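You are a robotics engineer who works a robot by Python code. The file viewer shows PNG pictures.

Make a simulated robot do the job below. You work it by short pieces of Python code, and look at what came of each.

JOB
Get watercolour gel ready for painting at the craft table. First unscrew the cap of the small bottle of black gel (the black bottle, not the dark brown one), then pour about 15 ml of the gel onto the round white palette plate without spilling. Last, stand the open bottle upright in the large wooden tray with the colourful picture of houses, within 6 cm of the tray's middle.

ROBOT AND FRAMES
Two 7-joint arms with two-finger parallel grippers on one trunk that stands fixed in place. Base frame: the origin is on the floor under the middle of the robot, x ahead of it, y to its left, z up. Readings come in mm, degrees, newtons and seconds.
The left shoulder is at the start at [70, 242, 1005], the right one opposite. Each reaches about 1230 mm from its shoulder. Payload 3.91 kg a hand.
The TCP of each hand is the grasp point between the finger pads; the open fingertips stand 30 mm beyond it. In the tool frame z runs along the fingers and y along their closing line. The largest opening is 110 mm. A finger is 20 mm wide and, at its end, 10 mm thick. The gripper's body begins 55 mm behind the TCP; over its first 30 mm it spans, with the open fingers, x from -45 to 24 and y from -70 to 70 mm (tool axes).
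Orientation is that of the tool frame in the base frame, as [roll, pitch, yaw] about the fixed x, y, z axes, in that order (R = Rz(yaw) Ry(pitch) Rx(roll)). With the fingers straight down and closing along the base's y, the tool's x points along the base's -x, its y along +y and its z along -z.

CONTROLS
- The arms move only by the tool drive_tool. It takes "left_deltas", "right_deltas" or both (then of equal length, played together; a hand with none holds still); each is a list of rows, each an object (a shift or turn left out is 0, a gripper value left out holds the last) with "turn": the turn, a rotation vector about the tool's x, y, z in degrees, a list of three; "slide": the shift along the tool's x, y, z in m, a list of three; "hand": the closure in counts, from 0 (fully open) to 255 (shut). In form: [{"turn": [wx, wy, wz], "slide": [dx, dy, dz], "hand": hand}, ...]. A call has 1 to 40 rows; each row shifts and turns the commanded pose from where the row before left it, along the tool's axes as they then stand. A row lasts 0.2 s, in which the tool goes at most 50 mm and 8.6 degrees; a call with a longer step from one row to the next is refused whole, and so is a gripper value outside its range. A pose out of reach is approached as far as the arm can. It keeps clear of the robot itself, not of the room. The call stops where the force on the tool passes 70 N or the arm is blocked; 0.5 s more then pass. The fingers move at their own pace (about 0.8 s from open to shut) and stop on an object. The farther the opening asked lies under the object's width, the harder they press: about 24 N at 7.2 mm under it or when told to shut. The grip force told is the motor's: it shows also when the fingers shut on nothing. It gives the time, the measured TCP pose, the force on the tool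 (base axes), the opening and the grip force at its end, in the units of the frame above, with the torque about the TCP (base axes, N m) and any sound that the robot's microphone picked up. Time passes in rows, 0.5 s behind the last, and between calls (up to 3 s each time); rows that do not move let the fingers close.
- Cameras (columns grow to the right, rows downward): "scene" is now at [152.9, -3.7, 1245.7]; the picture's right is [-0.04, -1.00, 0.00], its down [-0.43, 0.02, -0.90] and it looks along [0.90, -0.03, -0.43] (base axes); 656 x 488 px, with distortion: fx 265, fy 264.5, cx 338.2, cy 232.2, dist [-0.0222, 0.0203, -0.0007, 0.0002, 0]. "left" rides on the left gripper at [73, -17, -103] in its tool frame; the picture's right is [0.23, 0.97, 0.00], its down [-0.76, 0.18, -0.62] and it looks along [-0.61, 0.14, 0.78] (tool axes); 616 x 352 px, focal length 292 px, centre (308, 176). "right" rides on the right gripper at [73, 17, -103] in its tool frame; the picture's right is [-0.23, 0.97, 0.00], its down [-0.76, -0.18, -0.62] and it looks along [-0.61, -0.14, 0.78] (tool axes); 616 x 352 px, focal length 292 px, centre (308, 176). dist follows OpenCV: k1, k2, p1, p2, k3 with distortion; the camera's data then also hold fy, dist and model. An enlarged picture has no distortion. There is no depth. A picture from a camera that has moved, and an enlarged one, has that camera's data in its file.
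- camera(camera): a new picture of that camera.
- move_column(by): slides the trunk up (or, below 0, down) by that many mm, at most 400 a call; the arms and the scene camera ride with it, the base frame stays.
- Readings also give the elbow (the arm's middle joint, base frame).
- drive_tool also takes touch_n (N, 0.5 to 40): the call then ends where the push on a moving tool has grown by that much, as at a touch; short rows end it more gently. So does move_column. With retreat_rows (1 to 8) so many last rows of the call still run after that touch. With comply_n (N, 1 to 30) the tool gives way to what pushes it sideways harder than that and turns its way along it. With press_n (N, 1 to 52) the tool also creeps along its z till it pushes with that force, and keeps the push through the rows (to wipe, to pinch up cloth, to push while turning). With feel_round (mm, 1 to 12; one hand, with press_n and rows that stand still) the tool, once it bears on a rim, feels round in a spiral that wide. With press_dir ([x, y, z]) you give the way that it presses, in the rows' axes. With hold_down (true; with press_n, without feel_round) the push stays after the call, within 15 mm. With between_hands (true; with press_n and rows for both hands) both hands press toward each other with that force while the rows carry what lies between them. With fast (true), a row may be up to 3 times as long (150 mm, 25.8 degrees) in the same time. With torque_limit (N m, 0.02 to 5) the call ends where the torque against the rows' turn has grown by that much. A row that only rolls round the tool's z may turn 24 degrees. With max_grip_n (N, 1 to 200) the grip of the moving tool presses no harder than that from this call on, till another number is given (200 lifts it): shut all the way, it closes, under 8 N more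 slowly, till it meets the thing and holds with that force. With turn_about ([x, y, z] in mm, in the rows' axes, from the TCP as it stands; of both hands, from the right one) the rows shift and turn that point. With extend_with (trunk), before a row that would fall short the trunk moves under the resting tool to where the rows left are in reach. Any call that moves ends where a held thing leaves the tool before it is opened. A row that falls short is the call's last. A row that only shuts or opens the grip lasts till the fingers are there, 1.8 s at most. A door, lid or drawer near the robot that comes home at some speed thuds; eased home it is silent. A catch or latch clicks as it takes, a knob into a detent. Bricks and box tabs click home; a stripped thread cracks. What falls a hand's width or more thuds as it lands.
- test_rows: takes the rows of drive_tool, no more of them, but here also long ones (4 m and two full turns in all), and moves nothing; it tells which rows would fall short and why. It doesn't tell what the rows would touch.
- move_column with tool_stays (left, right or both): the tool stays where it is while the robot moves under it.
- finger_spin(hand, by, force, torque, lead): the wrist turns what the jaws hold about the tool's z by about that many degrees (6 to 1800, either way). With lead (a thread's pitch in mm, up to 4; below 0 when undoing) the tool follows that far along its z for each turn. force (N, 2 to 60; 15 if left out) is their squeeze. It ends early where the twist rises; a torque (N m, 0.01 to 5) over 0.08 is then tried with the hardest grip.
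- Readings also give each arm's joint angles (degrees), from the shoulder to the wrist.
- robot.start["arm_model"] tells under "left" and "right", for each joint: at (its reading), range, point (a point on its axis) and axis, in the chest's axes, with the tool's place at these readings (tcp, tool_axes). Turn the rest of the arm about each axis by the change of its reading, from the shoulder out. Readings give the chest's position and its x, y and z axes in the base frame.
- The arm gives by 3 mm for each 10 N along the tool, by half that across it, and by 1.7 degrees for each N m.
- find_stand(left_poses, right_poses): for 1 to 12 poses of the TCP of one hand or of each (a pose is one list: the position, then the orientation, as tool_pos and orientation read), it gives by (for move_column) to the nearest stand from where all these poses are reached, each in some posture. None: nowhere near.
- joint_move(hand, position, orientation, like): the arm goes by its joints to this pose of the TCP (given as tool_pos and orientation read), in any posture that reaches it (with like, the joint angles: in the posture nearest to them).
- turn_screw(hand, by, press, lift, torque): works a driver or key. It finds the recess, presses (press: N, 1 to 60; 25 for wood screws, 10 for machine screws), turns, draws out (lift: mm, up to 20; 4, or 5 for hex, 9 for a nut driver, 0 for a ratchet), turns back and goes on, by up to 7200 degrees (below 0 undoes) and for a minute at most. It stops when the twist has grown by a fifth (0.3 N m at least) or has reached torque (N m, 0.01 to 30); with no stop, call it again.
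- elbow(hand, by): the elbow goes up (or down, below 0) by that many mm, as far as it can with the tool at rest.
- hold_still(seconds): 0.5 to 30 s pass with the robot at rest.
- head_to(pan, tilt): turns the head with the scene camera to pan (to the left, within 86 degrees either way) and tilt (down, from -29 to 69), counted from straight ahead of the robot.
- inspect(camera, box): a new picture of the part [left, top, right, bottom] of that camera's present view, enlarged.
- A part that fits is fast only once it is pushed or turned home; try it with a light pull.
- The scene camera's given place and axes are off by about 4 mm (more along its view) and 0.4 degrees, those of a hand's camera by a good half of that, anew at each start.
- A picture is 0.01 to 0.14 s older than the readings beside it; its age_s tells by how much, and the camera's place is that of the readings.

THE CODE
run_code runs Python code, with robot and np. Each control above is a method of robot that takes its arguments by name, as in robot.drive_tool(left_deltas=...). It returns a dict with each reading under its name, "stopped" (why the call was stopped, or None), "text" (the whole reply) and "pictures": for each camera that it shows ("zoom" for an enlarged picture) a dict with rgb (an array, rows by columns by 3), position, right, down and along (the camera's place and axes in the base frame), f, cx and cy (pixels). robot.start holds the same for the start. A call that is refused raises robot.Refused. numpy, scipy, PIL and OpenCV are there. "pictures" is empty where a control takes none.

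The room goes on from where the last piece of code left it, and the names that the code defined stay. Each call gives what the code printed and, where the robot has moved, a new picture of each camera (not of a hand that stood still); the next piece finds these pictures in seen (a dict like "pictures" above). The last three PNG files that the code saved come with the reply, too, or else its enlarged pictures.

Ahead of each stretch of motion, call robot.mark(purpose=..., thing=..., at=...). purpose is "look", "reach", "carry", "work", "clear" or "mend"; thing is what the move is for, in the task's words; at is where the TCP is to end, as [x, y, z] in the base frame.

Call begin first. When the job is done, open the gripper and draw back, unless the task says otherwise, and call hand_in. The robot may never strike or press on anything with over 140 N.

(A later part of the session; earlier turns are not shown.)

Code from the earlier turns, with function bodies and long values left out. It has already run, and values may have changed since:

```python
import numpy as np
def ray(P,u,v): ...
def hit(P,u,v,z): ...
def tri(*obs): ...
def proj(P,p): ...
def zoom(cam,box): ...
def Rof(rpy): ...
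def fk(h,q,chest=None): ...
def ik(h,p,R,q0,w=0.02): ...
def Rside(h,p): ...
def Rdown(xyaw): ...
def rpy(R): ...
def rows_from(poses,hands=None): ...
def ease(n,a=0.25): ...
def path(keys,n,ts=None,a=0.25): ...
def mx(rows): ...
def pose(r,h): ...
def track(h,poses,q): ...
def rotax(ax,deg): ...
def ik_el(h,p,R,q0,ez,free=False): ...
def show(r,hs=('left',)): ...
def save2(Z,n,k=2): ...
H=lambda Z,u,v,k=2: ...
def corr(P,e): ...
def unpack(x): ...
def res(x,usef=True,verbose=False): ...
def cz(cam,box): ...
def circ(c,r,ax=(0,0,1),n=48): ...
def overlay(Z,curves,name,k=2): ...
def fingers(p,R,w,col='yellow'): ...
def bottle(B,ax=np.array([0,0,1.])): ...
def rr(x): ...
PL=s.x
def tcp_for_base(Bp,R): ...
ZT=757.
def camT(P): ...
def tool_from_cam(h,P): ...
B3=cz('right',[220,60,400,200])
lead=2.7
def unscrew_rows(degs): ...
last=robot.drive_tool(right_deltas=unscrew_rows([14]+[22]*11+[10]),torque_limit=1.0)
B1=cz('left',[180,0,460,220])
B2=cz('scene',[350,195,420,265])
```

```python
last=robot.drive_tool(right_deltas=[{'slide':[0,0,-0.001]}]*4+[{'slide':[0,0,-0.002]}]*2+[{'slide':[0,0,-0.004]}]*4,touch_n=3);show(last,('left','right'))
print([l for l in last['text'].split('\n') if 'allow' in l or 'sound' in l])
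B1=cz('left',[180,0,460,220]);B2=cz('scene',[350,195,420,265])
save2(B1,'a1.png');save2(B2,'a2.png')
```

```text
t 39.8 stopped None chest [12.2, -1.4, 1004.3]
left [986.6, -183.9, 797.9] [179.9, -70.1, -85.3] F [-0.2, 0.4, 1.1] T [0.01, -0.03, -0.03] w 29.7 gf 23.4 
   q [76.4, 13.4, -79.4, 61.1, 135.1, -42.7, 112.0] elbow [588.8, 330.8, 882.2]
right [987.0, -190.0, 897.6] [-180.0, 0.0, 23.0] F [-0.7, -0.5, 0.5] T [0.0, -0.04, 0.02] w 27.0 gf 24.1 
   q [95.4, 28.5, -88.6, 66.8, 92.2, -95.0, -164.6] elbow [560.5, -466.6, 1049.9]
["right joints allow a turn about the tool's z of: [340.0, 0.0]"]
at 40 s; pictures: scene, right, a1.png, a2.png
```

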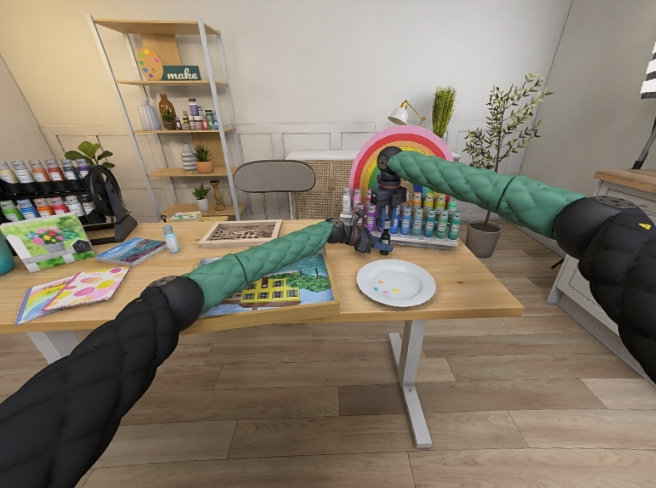

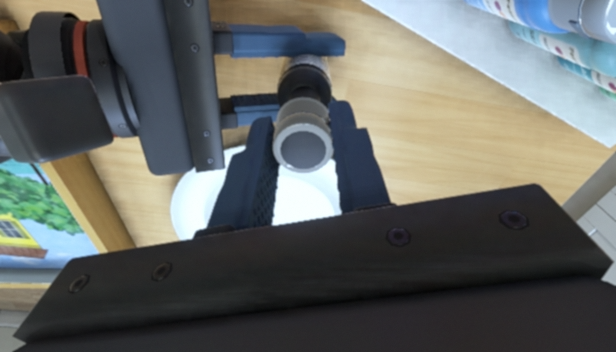

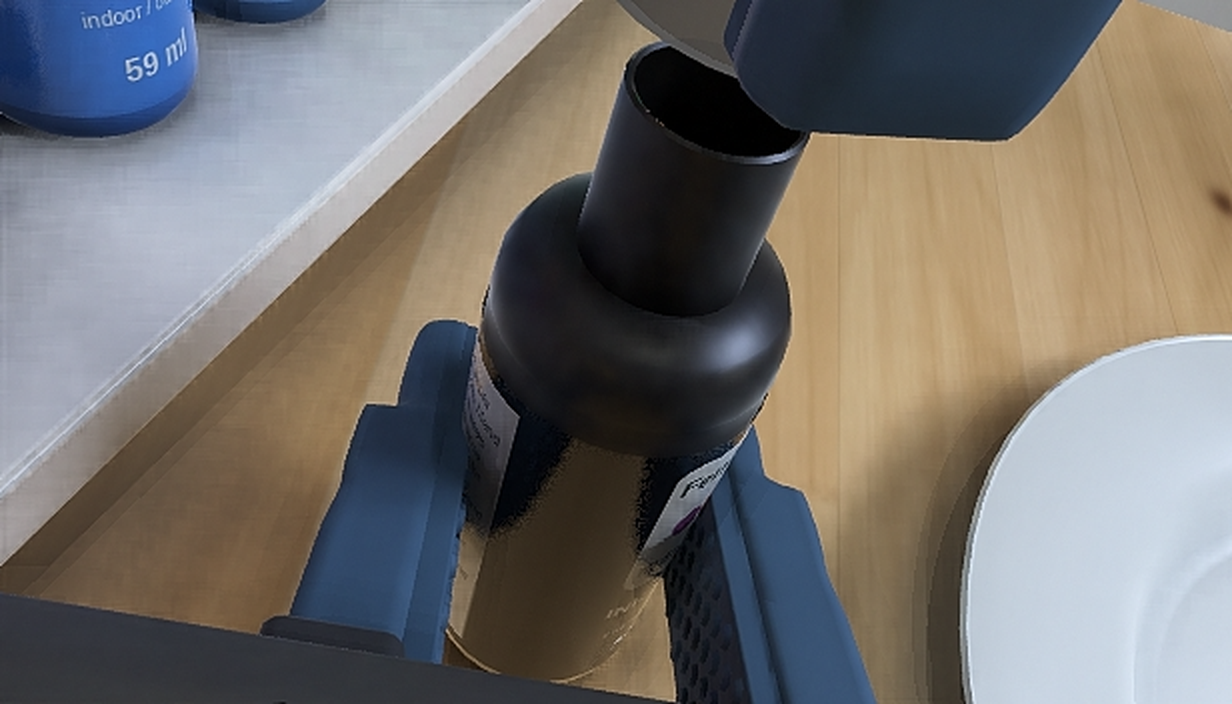

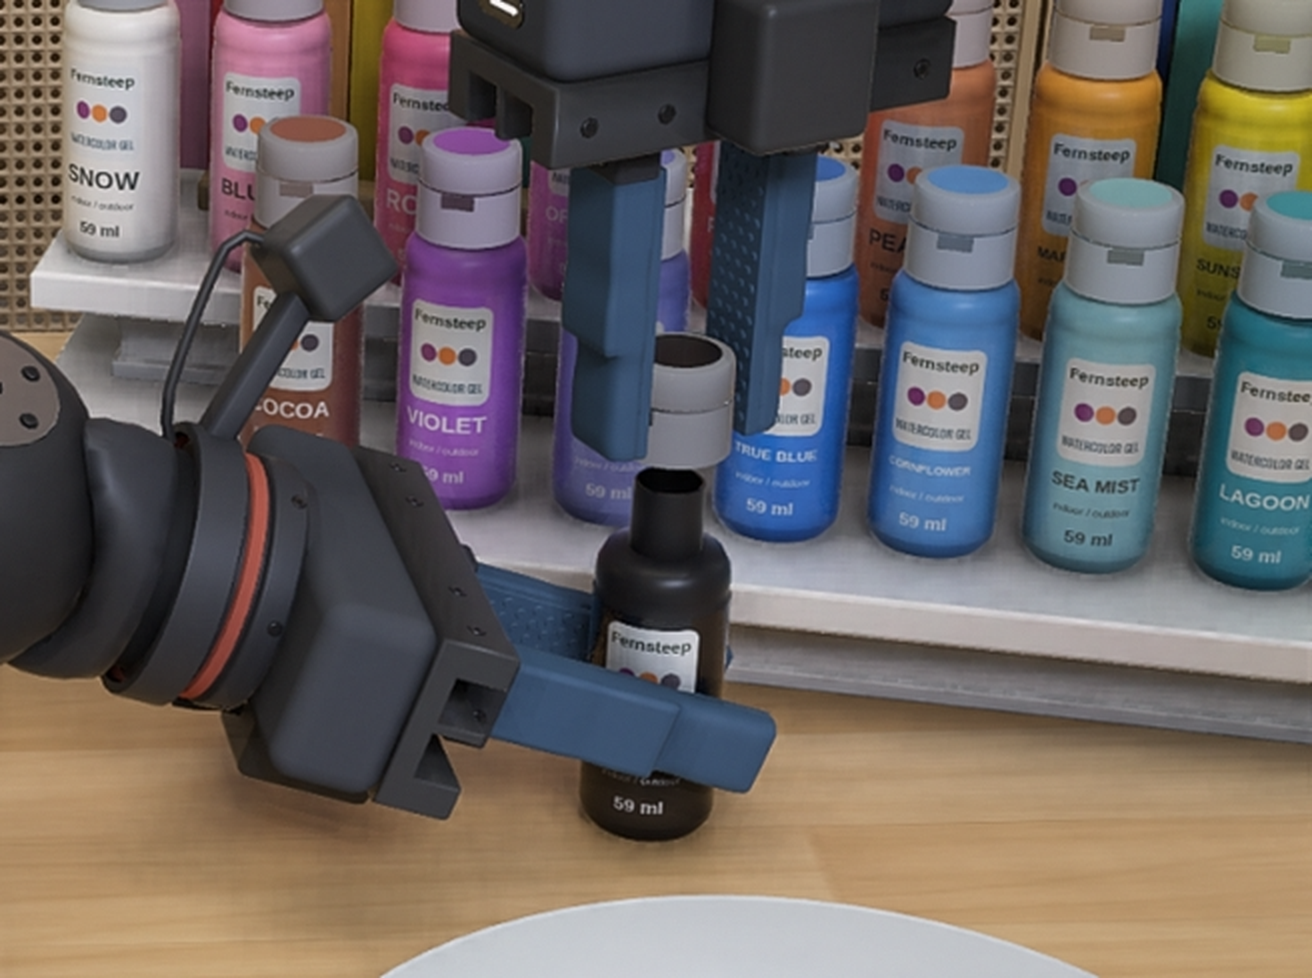

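```python
print(tri(H(B1,717,101),H(B2,670,481)))
pLm=np.array([986.5,-183.3,796.9]);RLm=Rof([-179.9,-70.1,-85.45])
Bn=np.array([987.1,-189.6,757.3])
prof=[(0,14),(4,17),(60,17),(68,17),(72,16.6),(76,13.5),(78,8.7),(96.5,8.7),(96.5,7.7)]
def obot(B,ax=np.array([0,0,1.])): return [(circ(B+ax*z,r,ax),'red') for z,r in prof]
overlay(B1,obot(Bn),'a1.png');overlay(B2,obot(Bn),'a2.png')
Bt=RLm.T@(Bn-pLm);At=RLm.T@np.array([0,0,1.]);print(Bt,At)
HM=96.5
def pour_pose(tilt,lip,head=-84,pitch=20):
    R0=Rside(head,pitch)
    from scipy.optimize import brentq
    phi=brentq(lambda f:(R0@rotax([0,0,1],f)@At)[2]-np.cos(np.radians(tilt)),0.5,179)
    R=R0@rotax([0,0,1],phi);a=R@At
    dn=np.array([0,0,-1.]);dn=dn-a*(dn@a);dn/=np.linalg.norm(dn)
    return np.array(lip,float)-dn*8.2-a*HM-R@Bt,R
def plate_z(p):
    r=np.linalg.norm(p[:2]-PL[:2]);return np.interp(r,[0,68,80,115,116],[761,761,771,777,757])
def clearance(p,R):
    a=R@At;b=p+R@Bt;out={}
    pts={'bottle':circ(b+a*3,17,a)+circ(b+a*72,17,a),
         'finger':[p+R@[x,s*y,z] for s in (-1,1) for x in (-10,10) for y,z in [(26,30),(32,6),(32,-45)]],
         'body':[p+R@[x,y,z] for x in (-24,24) for y in (-58,58) for z in (-52,-100)]+[p+R@[-45,y,z] for y in (-20,20) for z in (-55,-100)],
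         'cam':[p+R@[x,y,z] for x in (62,100) for y in (-38,2) for z in (-95,-130)]}
    return {k:round(min(q[2]-plate_z(q) for q in v),1) for k,v in pts.items()}
LIP=np.array([814,-205,818.])
q=np.array(last['left_joint angles'])
for tl,dz in [(30,62),(45,45),(55,30),(65,14),(72,5),(80,0),(90,0),(100,0)]:
    p,R=pour_pose(tl,LIP+[0,0,dz]);q,e=ik('left',p,R,q);print(tl,p.round(),(p+R@Bt).round(),clearance(p,R),q.round(),fk('left',q)[2][3].round(),fk('left',q)[2][5].round())
```

```text
(array([ 988.2, -191.1,  852.6]), [0.1, 0.1])
[-35.08157555  -0.06442612  19.42907373] [ 9.40288127e-01 -5.94074084e-04 -3.40379032e-01]
30 [ 850. -198.  835.] [ 869. -204.  801.] {'bottle': np.float64(33.6), 'finger': np.float64(42.9), 'body': np.float64(40.9), 'cam': np.float64(155.0)} [ 77.  22. -83.  86. 120. -30. 102.] [574. 409. 895.] [831. -21. 900.]
45 [ 861. -201.  829.] [ 888. -208.  801.] {'bottle': np.float64(22.6), 'finger': np.float64(33.5), 'body': np.float64(30.3), 'cam': np.float64(138.2)} [ 75.  21. -79.  84. 118. -32.  86.] [573. 398. 875.] [842. -23. 894.]
55 [ 866. -203.  823.] [ 897. -212.  799.] {'bottle': np.float64(15.1), 'finger': np.float64(24.2), 'body': np.float64(18.4), 'cam': np.float64(123.0)} [ 73.  20. -78.  83. 116. -34.  75.] [571. 391. 861.] [848. -26. 888.]
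65 [ 870. -206.  817.] [ 904. -217.  799.] {'bottle': np.float64(10.8), 'finger': np.float64(10.1), 'body': np.float64(4.2), 'cam': np.float64(106.5)} [ 72.  19. -76.  82. 114. -35.  64.] [569. 384. 849.] [851. -28. 882.]
72 [ 871. -208.  815.] [ 907. -220.  801.] {'bottle': np.float64(11.0), 'finger': np.float64(6.8), 'body': np.float64(1.9), 'cam': np.float64(97.1)} [ 71.  18. -75.  81. 113. -35.  57.] [569. 380. 842.] [853. -31. 880.]
80 [ 872. -211.  818.] [ 908. -225.  809.] {'bottle': np.float64(17.6), 'finger': np.float64(10.1), 'body': np.float64(6.3), 'cam': np.float64(91.3)} [ 70.  18. -74.  81. 112. -36.  49.] [568. 376. 838.] [853. -33. 883.]
90 [ 870. -214.  828.] [ 907. -230.  826.] {'bottle': np.float64(33.0), 'finger': np.float64(21.7), 'body': np.float64(20.3), 'cam': np.float64(83.9)} [ 70.  18. -72.  81. 110. -37.  39.] [569. 373. 838.] [852. -37. 893.]
100 [ 867. -218.  839.] [ 902. -236.  843.] {'bottle': np.float64(49.3), 'finger': np.float64(30.9), 'body': np.float64(36.5), 'cam': np.float64(73.6)} [ 70.  17. -71.  82. 108. -38.  29.] [569. 370. 837.] [848. -40. 904.]
at 40 s; pictures: a1.png, a2.png
```

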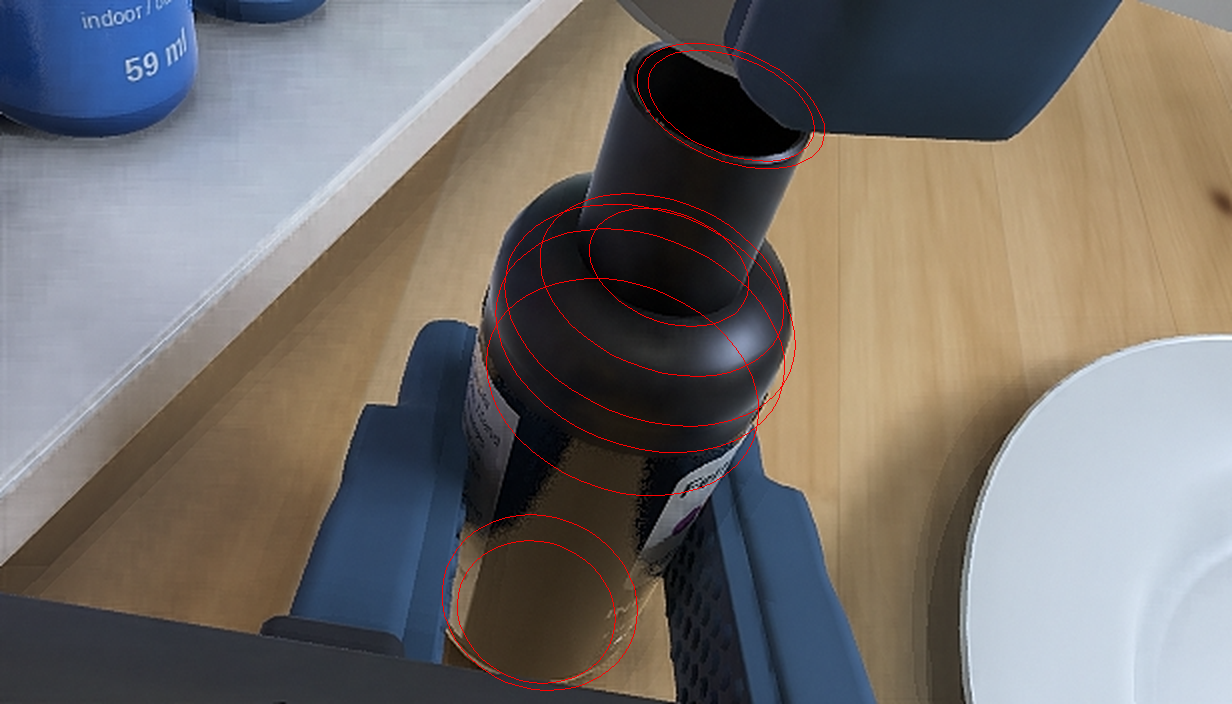

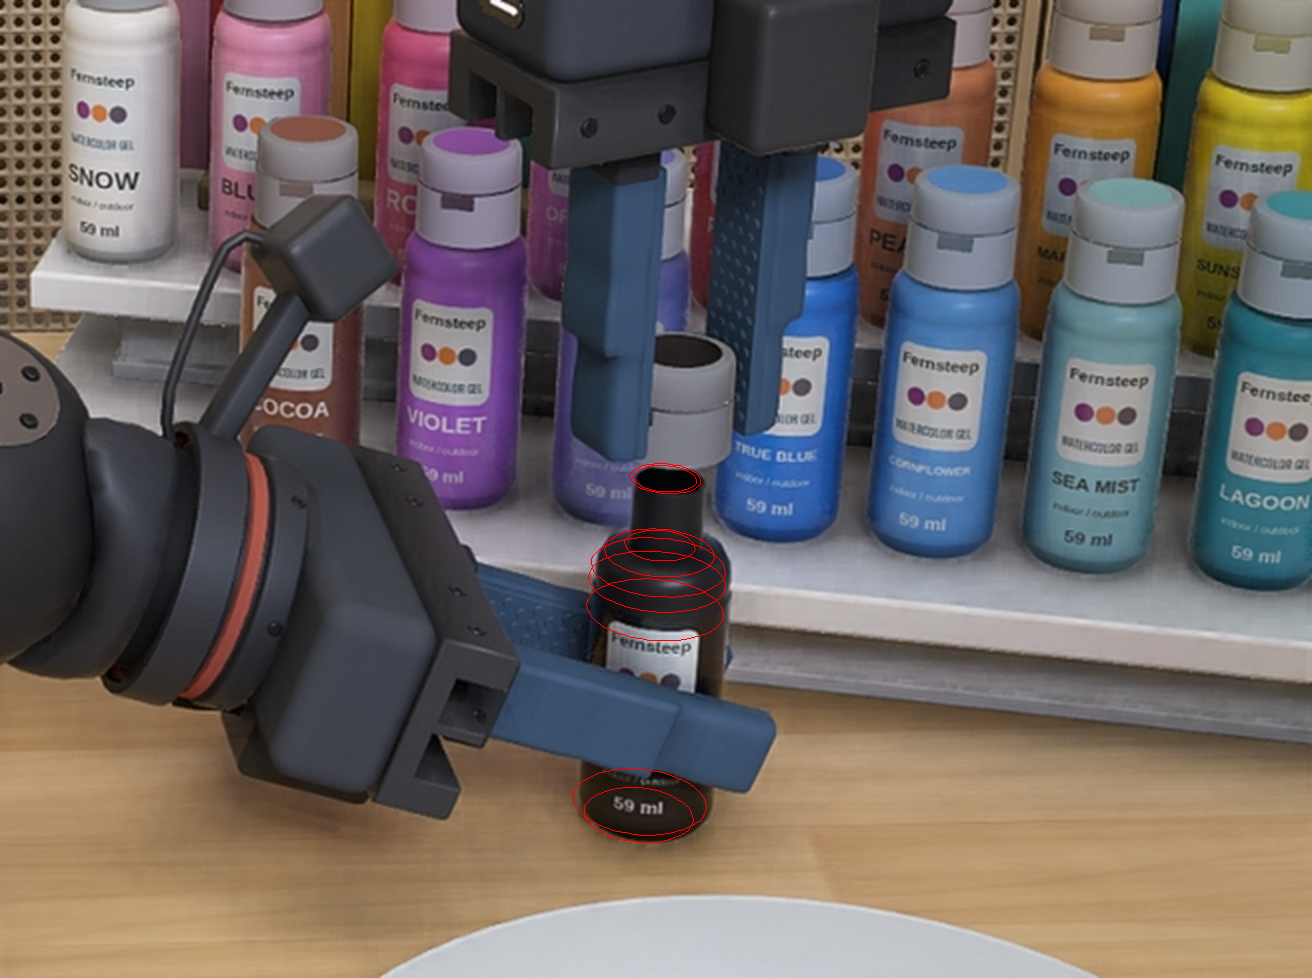

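```python
HM=95.5
pR,RR=pose(last,'right');pL,RL=pLm,RLm
pcap=np.array([850,-385,ZT+35.5]);Rcap=Rdown(5)
N=14
plR=path([(pR,RR),(pR+[-22,-45,14],Rdown(20)),(pcap+[22,30,62],Rdown(8)),(pcap+[0,0,8],Rcap)],N)
pl1=pL+[-8,0,30]
plL=[(pL,RL)]*6+path([(pL,RL),(pl1,RL)],N-6)
rowsL=rows_from(plL);rowsR=rows_from(plR);print(mx(rowsL),mx(rowsR))
t=robot.test_rows(left_deltas=rowsL,right_deltas=rowsR)['text'];print(t)
if t.startswith('every'):
    robot.mark(purpose='carry',thing='cap of the black gel bottle',at=[float(v) for v in pcap])
    last=robot.drive_tool(left_deltas=rowsL,right_deltas=rowsR);show(last,('left','right'))
    if not last['stopped'] and last['left_gripper_width']>29:
        last=robot.drive_tool(right_deltas=[{'slide':[0,0,0.002]}]*7,touch_n=2);show(last,('right',))
    B1=cz('left',[180,0,460,220]);B2=cz('scene',[340,200,500,320])
    save2(B1,'a1.png');save2(B2,'a2.png')
```

```text
(np.float64(4.9), np.float64(0.0)) (np.float64(27.2), np.float64(1.9))
every row is in reach
t 43.1 stopped None chest [12.9, -2.7, 1008.8]
left [979.3, -182.7, 828.7] [-179.9, -70.1, -85.4] F [-0.1, -0.4, 0.1] T [-0.02, 0.0, -0.03] w 29.7 gf 23.6 
   q [77.6, 14.5, -79.4, 63.6, 134.3, -42.2, 114.7] elbow [589.3, 343.3, 903.8]
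right [847.8, -382.4, 799.9] [-179.7, 0.0, 5.1] F [-1.2, 0.1, 0.6] T [-0.02, -0.01, -0.03] w 27.0 gf 23.6 
   q [89.4, 53.7, -90.2, 91.4, 89.4, -88.9, -147.5] elbow [421.1, -658.6, 1006.3]
t 44.6 stopped stopped in row 5 (right hand): the force on the tool changed by as much as was asked; the commanded pose now lies on the row's line, as far along as the tool got chest [12.9, -2.7, 1008.8]
right [849.9, -384.0, 793.4] [-179.7, 0.0, 5.1] F [-0.3, -0.4, -0.2] T [-0.01, 0.01, -0.02] w 27.0 gf 23.3 
   q [88.9, 53.7, -90.2, 91.3, 89.1, -88.5, -147.6] elbow [419.1, -655.4, 1004.8]
at 45 s; pictures: scene, right, left, a1.png, a2.png
```

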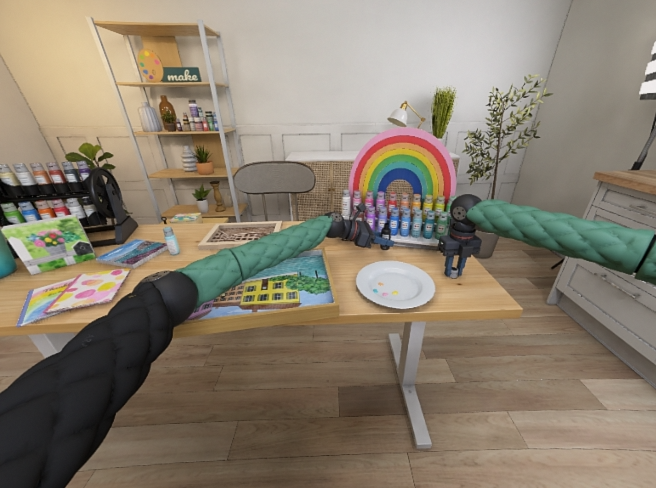

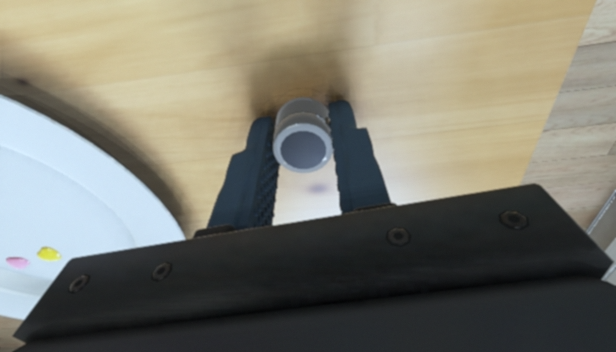

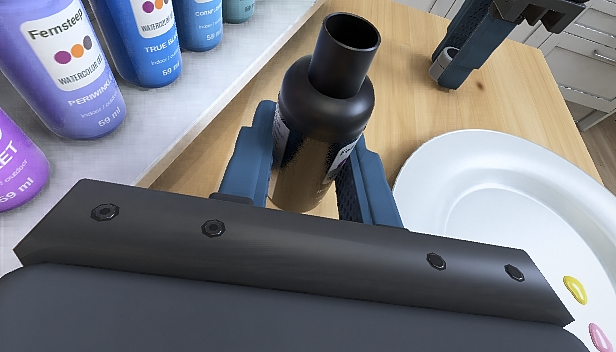

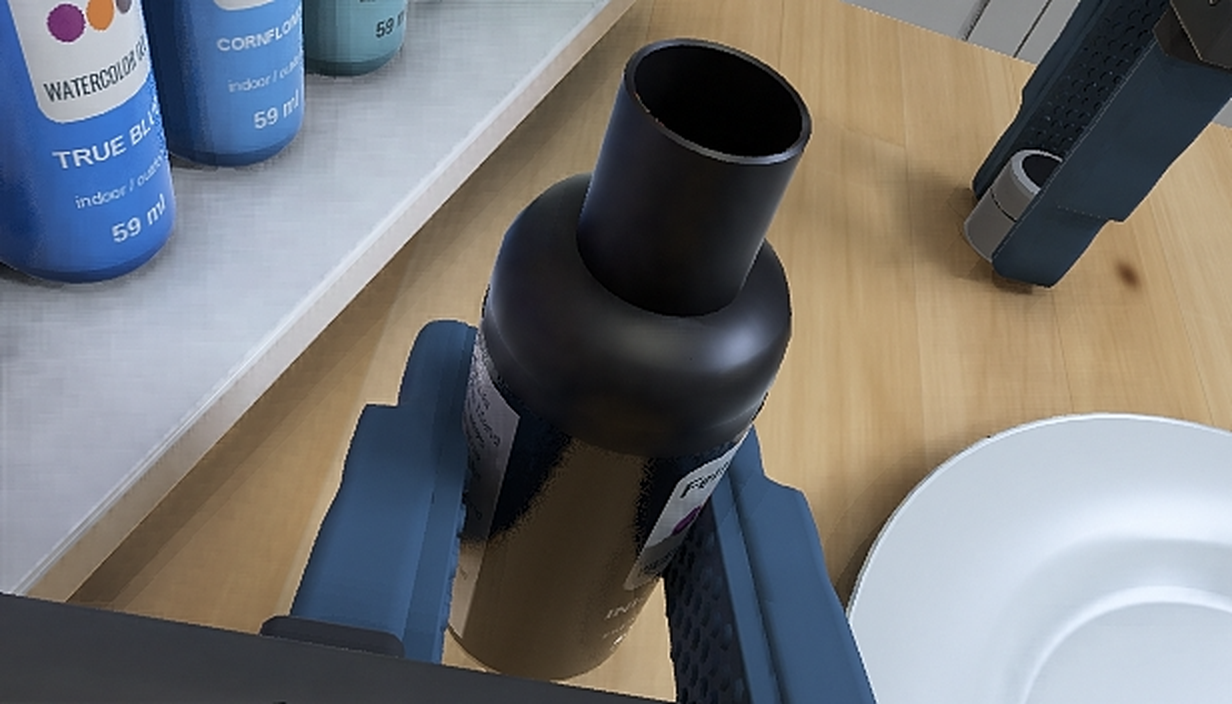

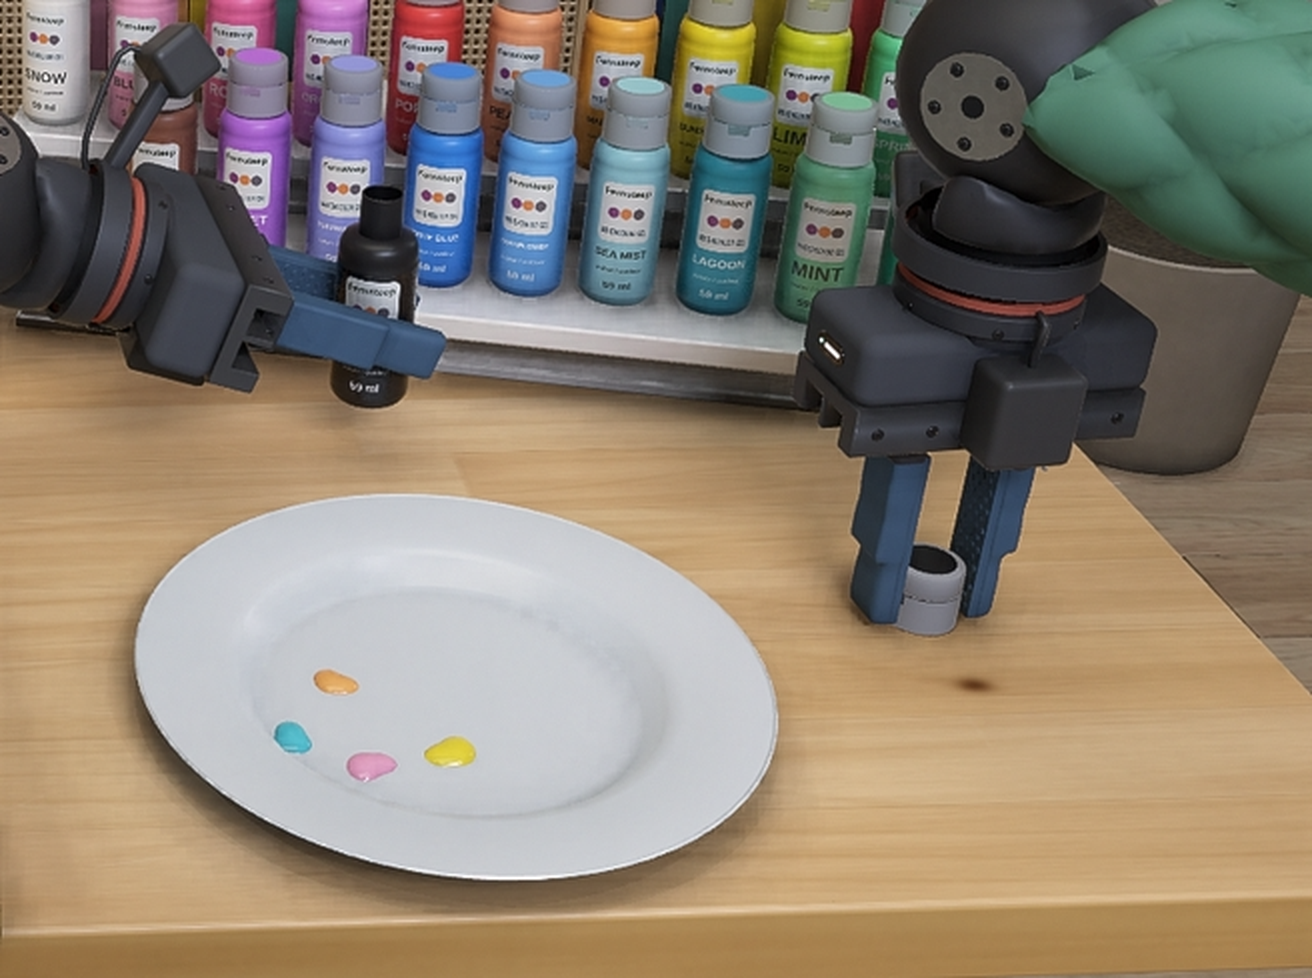

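```python
pR,RR=pose(last,'right');pL,RL=pose(last,'left')
robot.mark(purpose='clear',thing='cap of the black gel bottle',at=[850.,-395.,900.])
last=robot.drive_tool(right_deltas=[{'hand':150},{}]+rows_from(path([(pR,RR),(pR+[0,0,45],RR),(pR+[0,-10,110],RR)],7)));show(last,('right',))
HEAD,PITCH=-84,24
LIP=np.array([816,-207,822.])
def lip_at(tl): return LIP+[0,0,np.interp(tl,[0,30,40,50,60,70,75,80],[85,62,50,37,23,9,3,0])]
def PP(tl): return pour_pose(tl,lip_at(tl),HEAD,PITCH)
for tl in (30,40,50,60,70,75,80,85,90): print(tl,clearance(*PP(tl)))
pL,RL=pose(last,'left')
p40,R40=PP(40);p15,R15=PP(12)
pl=path([(pL,RL),(np.array([925,-192,842.]),R15),(p40,R40)],12)
print([min(clearance(*x).values()) for x in pl])
rows=rows_from(pl);print(mx(rows))
robot.mark(purpose='carry',thing='black gel bottle',at=[float(v) for v in p40])
last=robot.drive_tool(left_deltas=rows);show(last)
print(p40,rpy(R40))
```

```text
t 47.1 stopped None chest [12.8, -2.8, 1008.4]
right [850.4, -391.4, 903.3] [-179.7, -0.5, 5.2] F [0.7, 0.9, 0.2] T [0.02, -0.02, 0.01] w 44.8 gf 0.2 
   q [94.8, 53.9, -86.8, 90.5, 92.4, -96.2, -148.4] elbow [418.0, -655.6, 1040.8]
30 {'bottle': np.float64(38.5), 'finger': np.float64(46.8), 'body': np.float64(48.0), 'cam': np.float64(165.0)}
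40 {'bottle': np.float64(30.2), 'finger': np.float64(39.3), 'body': np.float64(42.7), 'cam': np.float64(153.1)}
50 {'bottle': np.float64(21.5), 'finger': np.float64(32.8), 'body': np.float64(32.9), 'cam': np.float64(139.9)}
60 {'bottle': np.float64(18.0), 'finger': np.float64(21.3), 'body': np.float64(18.5), 'cam': np.float64(125.5)}
70 {'bottle': np.float64(16.4), 'finger': np.float64(12.4), 'body': np.float64(13.3), 'cam': np.float64(110.7)}
75 {'bottle': np.float64(17.3), 'finger': np.float64(11.3), 'body': np.float64(12.8), 'cam': np.float64(104.3)}
80 {'bottle': np.float64(21.5), 'finger': np.float64(13.5), 'body': np.float64(15.9), 'cam': np.float64(100.7)}
85 {'bottle': np.float64(29.0), 'finger': np.float64(19.1), 'body': np.float64(22.7), 'cam': np.float64(98.1)}
90 {'bottle': np.float64(36.7), 'finger': np.float64(24.9), 'body': np.float64(30.1), 'cam': np.float64(93.9)}
[np.float64(35.0), np.float64(36.3), np.float64(39.5), np.float64(43.7), np.float64(25.3), np.float64(26.1), np.float64(27.5), np.float64(28.5), np.float64(29.1), np.float64(30.3), np.float64(30.7), np.float64(30.5), np.float64(30.2)]
(np.float64(20.1), np.float64(4.6))
t 49.9 stopped None chest [11.6, -3.7, 1013.4]
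left [856.7, -199.3, 837.3] [-123.3, -41.8, -150.4] F [0.7, 0.2, -0.6] T [0.03, 0.04, -0.04] w 29.7 gf 24.1 
   q [79.3, 21.8, -84.2, 86.5, 116.0, -31.5, 96.2] elbow [577.3, 407.4, 920.4]
[ 858.91010097 -198.43840474  835.37744829] [np.float64(-123.0897839987697), np.float64(-41.840591535219566), np.float64(-150.50629376927168)]
at 50 s; pictures: scene, right, left
```

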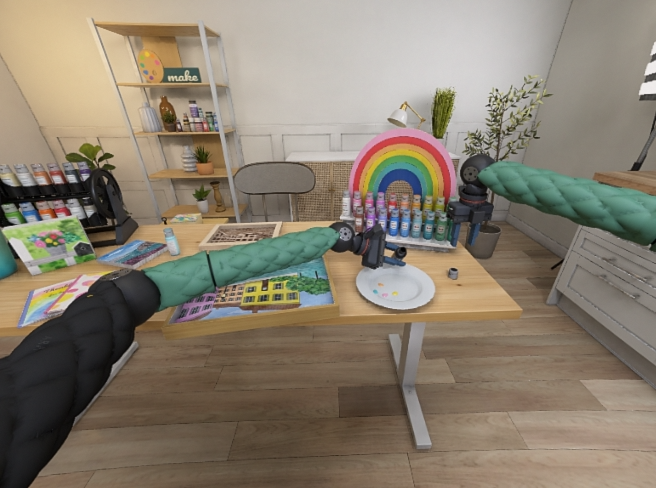

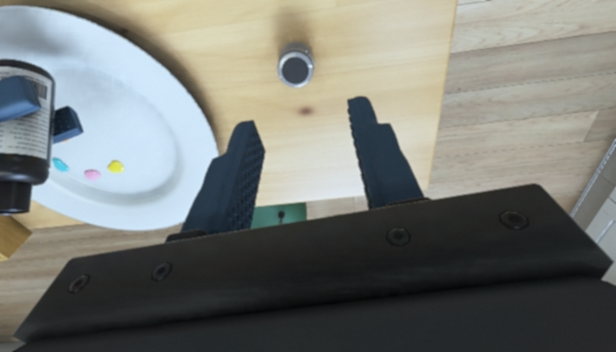

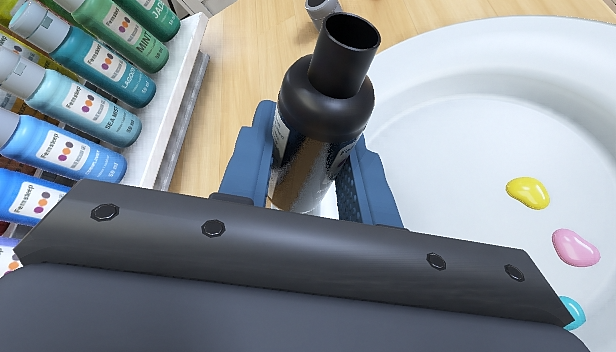

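```python
W0=[]
r=robot.hold_still(seconds=30);W0.append(r['left_mean force']);print(r['left_mean force'],r['right_mean force'],r['left_tool_pos'],r['left_orientation'])
r=robot.hold_still(seconds=30);W0.append(r['left_mean force']);print(r['left_mean force'],r['right_mean force'],r['left_tool_pos'],r['left_orientation'])
last=r
def tilt_of(r): return np.degrees(np.arccos((pose(r,'left')[1]@At)[2]))
print(tilt_of(r))
def gam(Z,g=0.5):
    Q=dict(Z);Q['rgb']=(255*(Z['rgb']/255.)**g).astype(np.uint8);return Q
P0s=cz('scene',[350,235,440,310]);P0r=cz('right',[0,20,230,240]);P0l=cz('left',[280,0,616,260])
save2(gam(P0s,0.6),'a1.png');save2(P0r,'a2.png');save2(gam(P0l,0.6),'a3.png')
```

```text
[-0.03, 0.02, -0.66] [0.03, 0.01, 0.01] [856.6, -199.5, 837.2] [-123.3, -41.8, -150.3]
[-0.02, 0.05, -0.71] [-0.01, 0.0, -0.02] [856.6, -199.5, 837.2] [-123.3, -41.8, -150.3]
39.96703120009917
at 114 s; pictures: scene, a1.png, a2.png, a3.png
```

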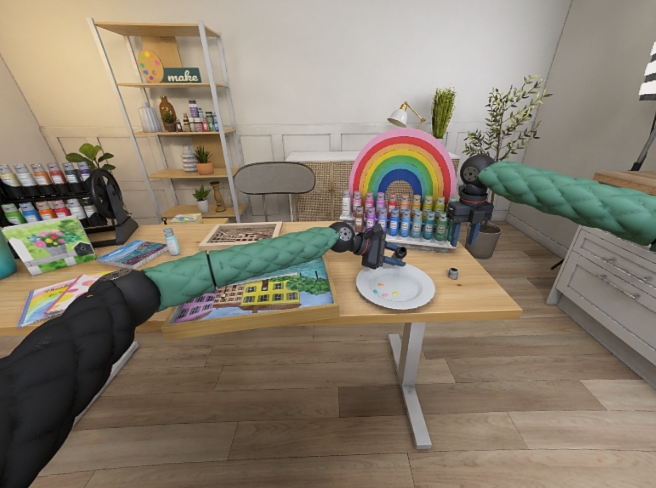

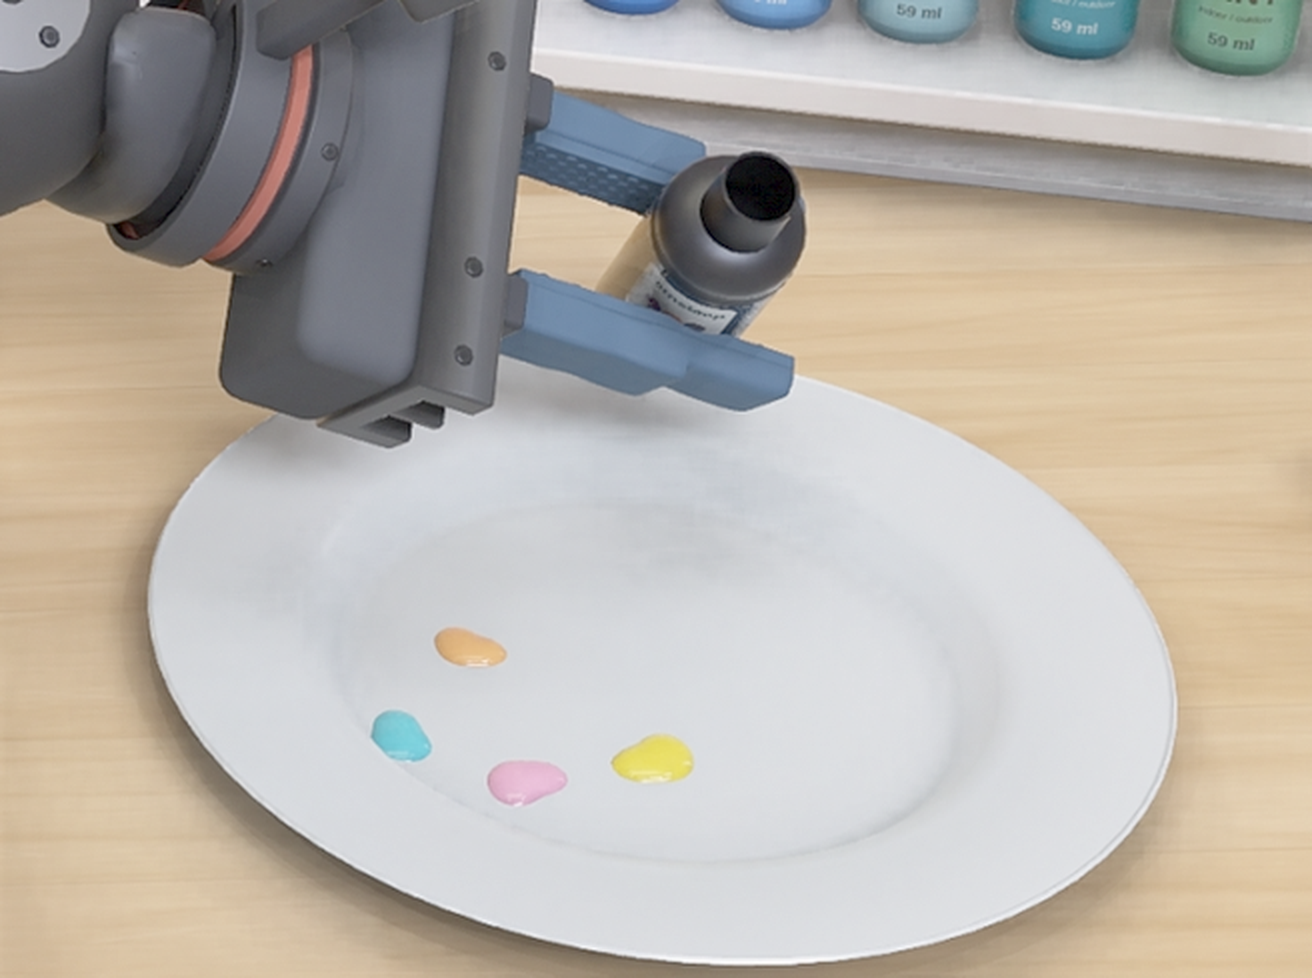

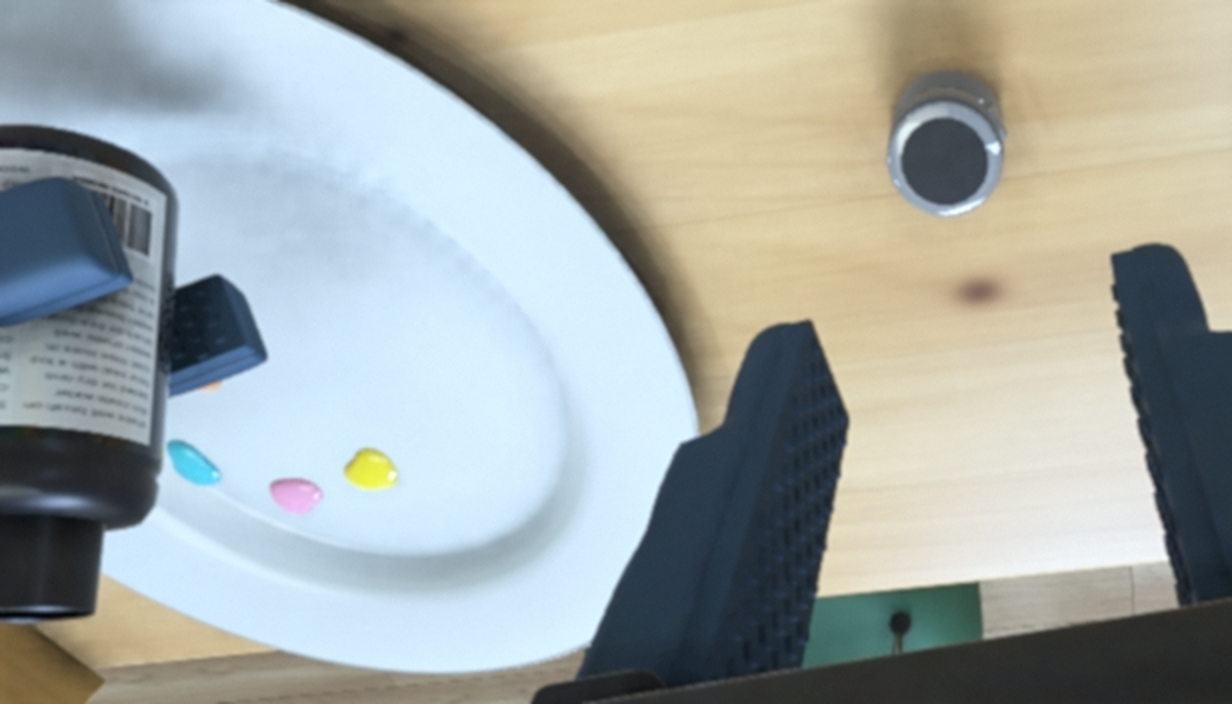

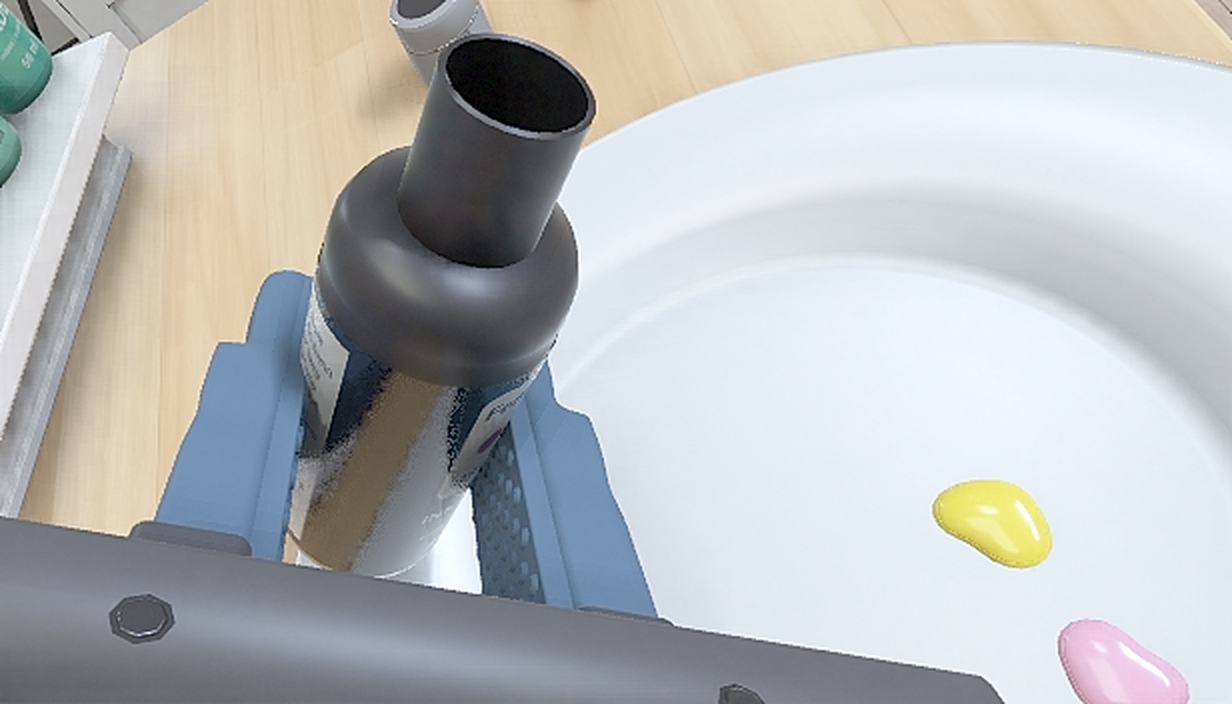

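```python
def vol_curve(Ri=16.2,rn=7.7,hm=95.5):
    g=np.arange(-17,17.01,0.25);zz=np.arange(1.25,hm,0.5)
    rz=np.interp(zz,[1,4,71,75,77.3,77.5,hm],[Ri-3,Ri,Ri,Ri-2.5,rn+1,rn,rn])
    w=2*np.sqrt(np.clip(rz[:,None]**2-g[None,:]**2,0,None))
    def V(t):
        t=np.radians(t);h=(zz[:,None]-hm)*np.cos(t)+(g[None,:]+rn)*np.sin(t)
        return (w*np.clip(0.5-h/0.3,0,1)).sum()*0.125/1000
    return V
V=vol_curve();print({t:round(V(t),1) for t in (0,40,50,55,60,64,68,70,72,74,76,78,80,82,84,86,88,90)})
cur_t=40.
def tilt_to(t1,n,still=0):
    global cur_t,last
    ts=cur_t+(t1-cur_t)*(ease(n) if n>3 else np.linspace(0,1,n+1))
    rows=rows_from([PP(t) for t in ts])+[{}]*still
    last=robot.drive_tool(left_deltas=rows);cur_t=t1;return last
def dark(P=None):
    if P is None: P=robot.camera(camera='left')['pictures']['left']
    a=P['rgb'].astype(int).max(2)<80
    m=np.zeros_like(a);m[22:120,384:616]=True;m[120:215,405:616]=True
    return int((a&m).sum()),P
print('dark0',dark()[0])
robot.mark(purpose='work',thing='pour gel onto the palette plate',at=[float(v) for v in PP(78)[0]])
LOG=[]
for t1,n in [(56,6),(61,2),(65,2),(68,2)]:
    tilt_to(t1,n);d,P=dark();LOG.append((last['time'],t1,round(tilt_of(last),2),d));print(LOG[-1],last['left_tool_pos'],last['left_elbow'],last['stopped'])
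    if d>15: break
P1s=cz('scene',[350,235,440,310]);P1l=cz('left',[280,0,616,260])
save2(gam(P1s,0.6),'a1.png');save2(gam(P1l,0.6),'a3.png')
```

```text
{0: np.float64(64.4), 40: np.float64(63.2), 50: np.float64(62.3), 55: np.float64(61.2), 60: np.float64(59.6), 64: np.float64(57.7), 68: np.float64(55.0), 70: np.float64(53.3), 72: np.float64(51.1), 74: np.float64(48.4), 76: np.float64(44.9), 78: np.float64(40.7), 80: np.float64(36.1), 82: np.float64(31.3), 84: np.float64(26.4), 86: np.float64(21.6), 88: np.float64(17.0), 90: np.float64(12.5)}
dark0 0
(115.8, 56, np.float64(56.06), 0) [866.2, -205.6, 828.5] [575.6, 395.9, 896.0] None
(117.8, 61, np.float64(60.81), 0) [868.4, -205.3, 826.9] [574.4, 392.1, 886.6] None
(119.6, 65, np.float64(64.98), 0) [870.1, -207.4, 824.5] [575.0, 388.2, 880.9] None
(121.5, 68, np.float64(68.06), 0) [870.4, -208.4, 822.3] [574.2, 388.3, 883.2] None
at 124 s; pictures: scene, left, a1.png, a3.png
```

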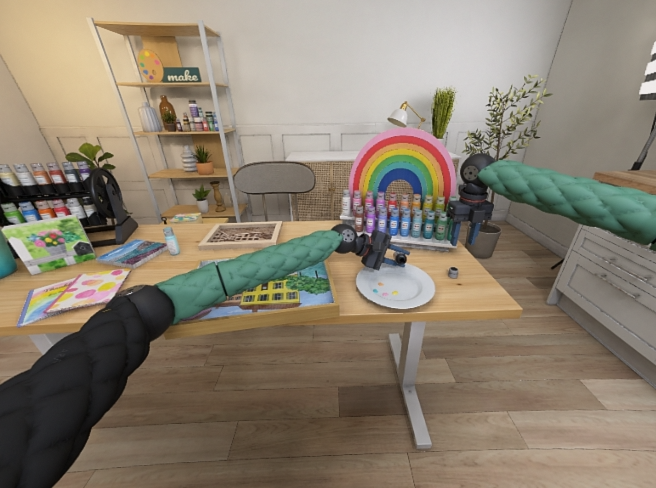

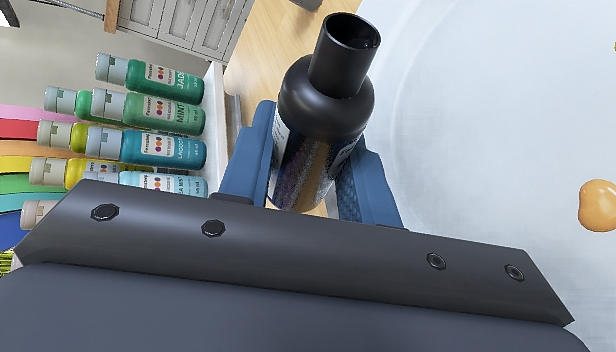

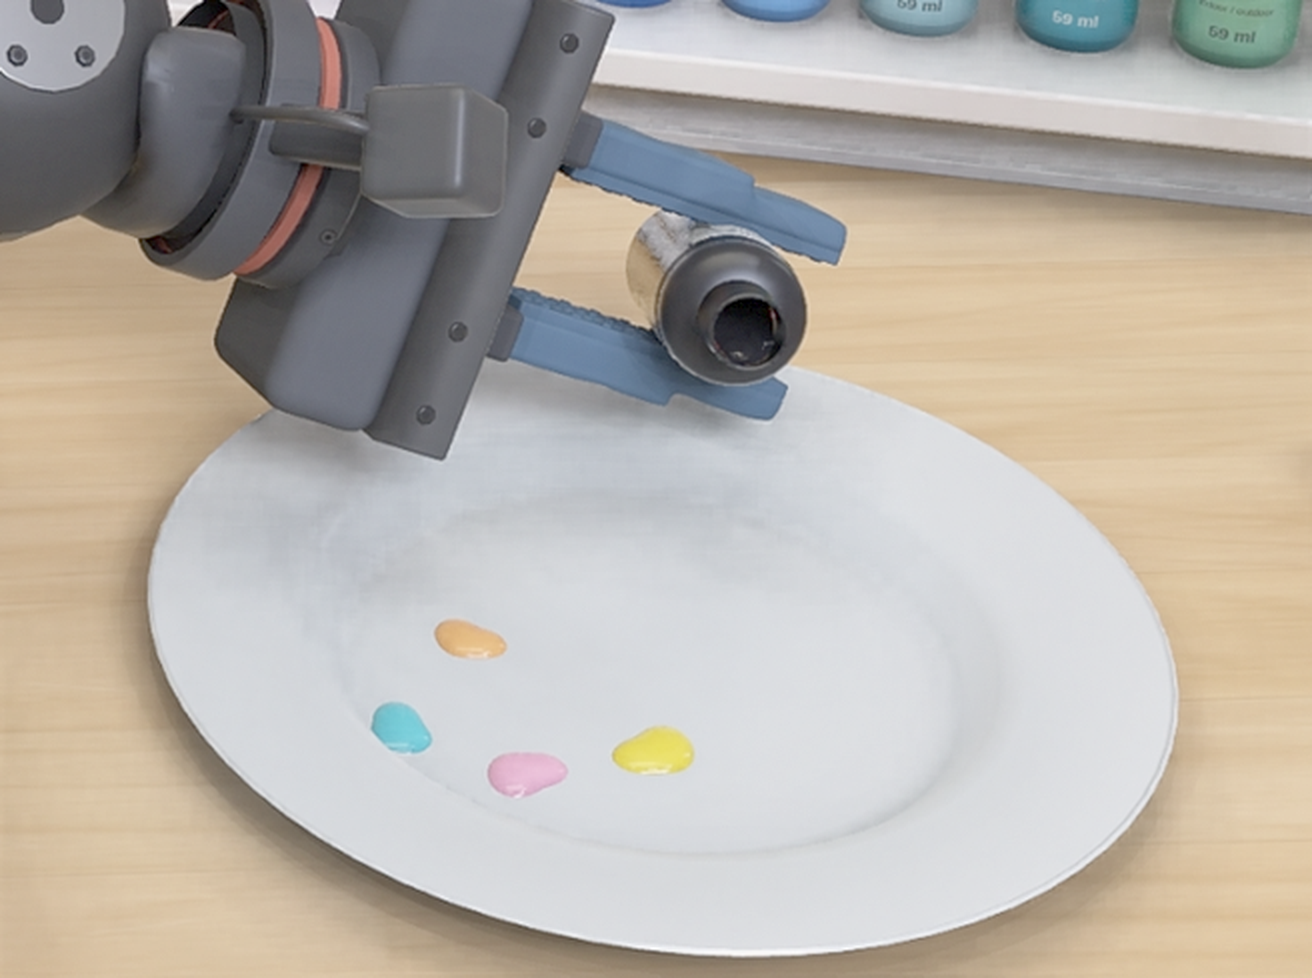

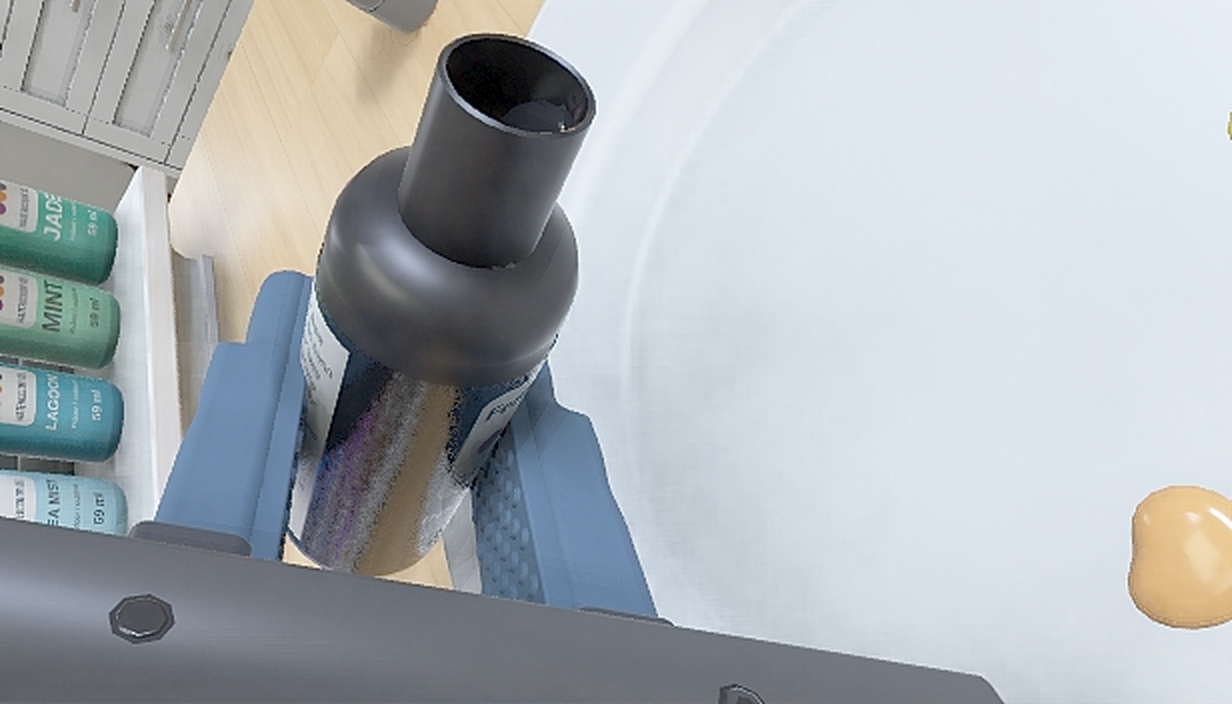

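```python
for i in range(2):
    r=robot.hold_still(seconds=30);W0.append(r['left_mean force']);print(r['left_mean force'],r['right_mean force'],tilt_of(r))
last=r
print(np.mean(W0,0),dark()[0])
M0=cz('left',[305,0,405,60]);Ms=cz('scene',[388,248,414,268])
save2(gam(M0,0.45),'a1.png');save2(gam(Ms,0.45),'a2.png')
print(M0['f'],Ms['f'])
```

```text
[-0.04, 0.03, -0.7] [0.03, 0.0, 0.03] 68.0588165818437
[-0.04, 0.04, -0.71] [-0.01, 0.02, 0.01] 68.0588165818437
[-0.0325  0.035  -0.695 ] 0
1712.1 3987.0
at 184 s; pictures: scene, a1.png, a2.png
```

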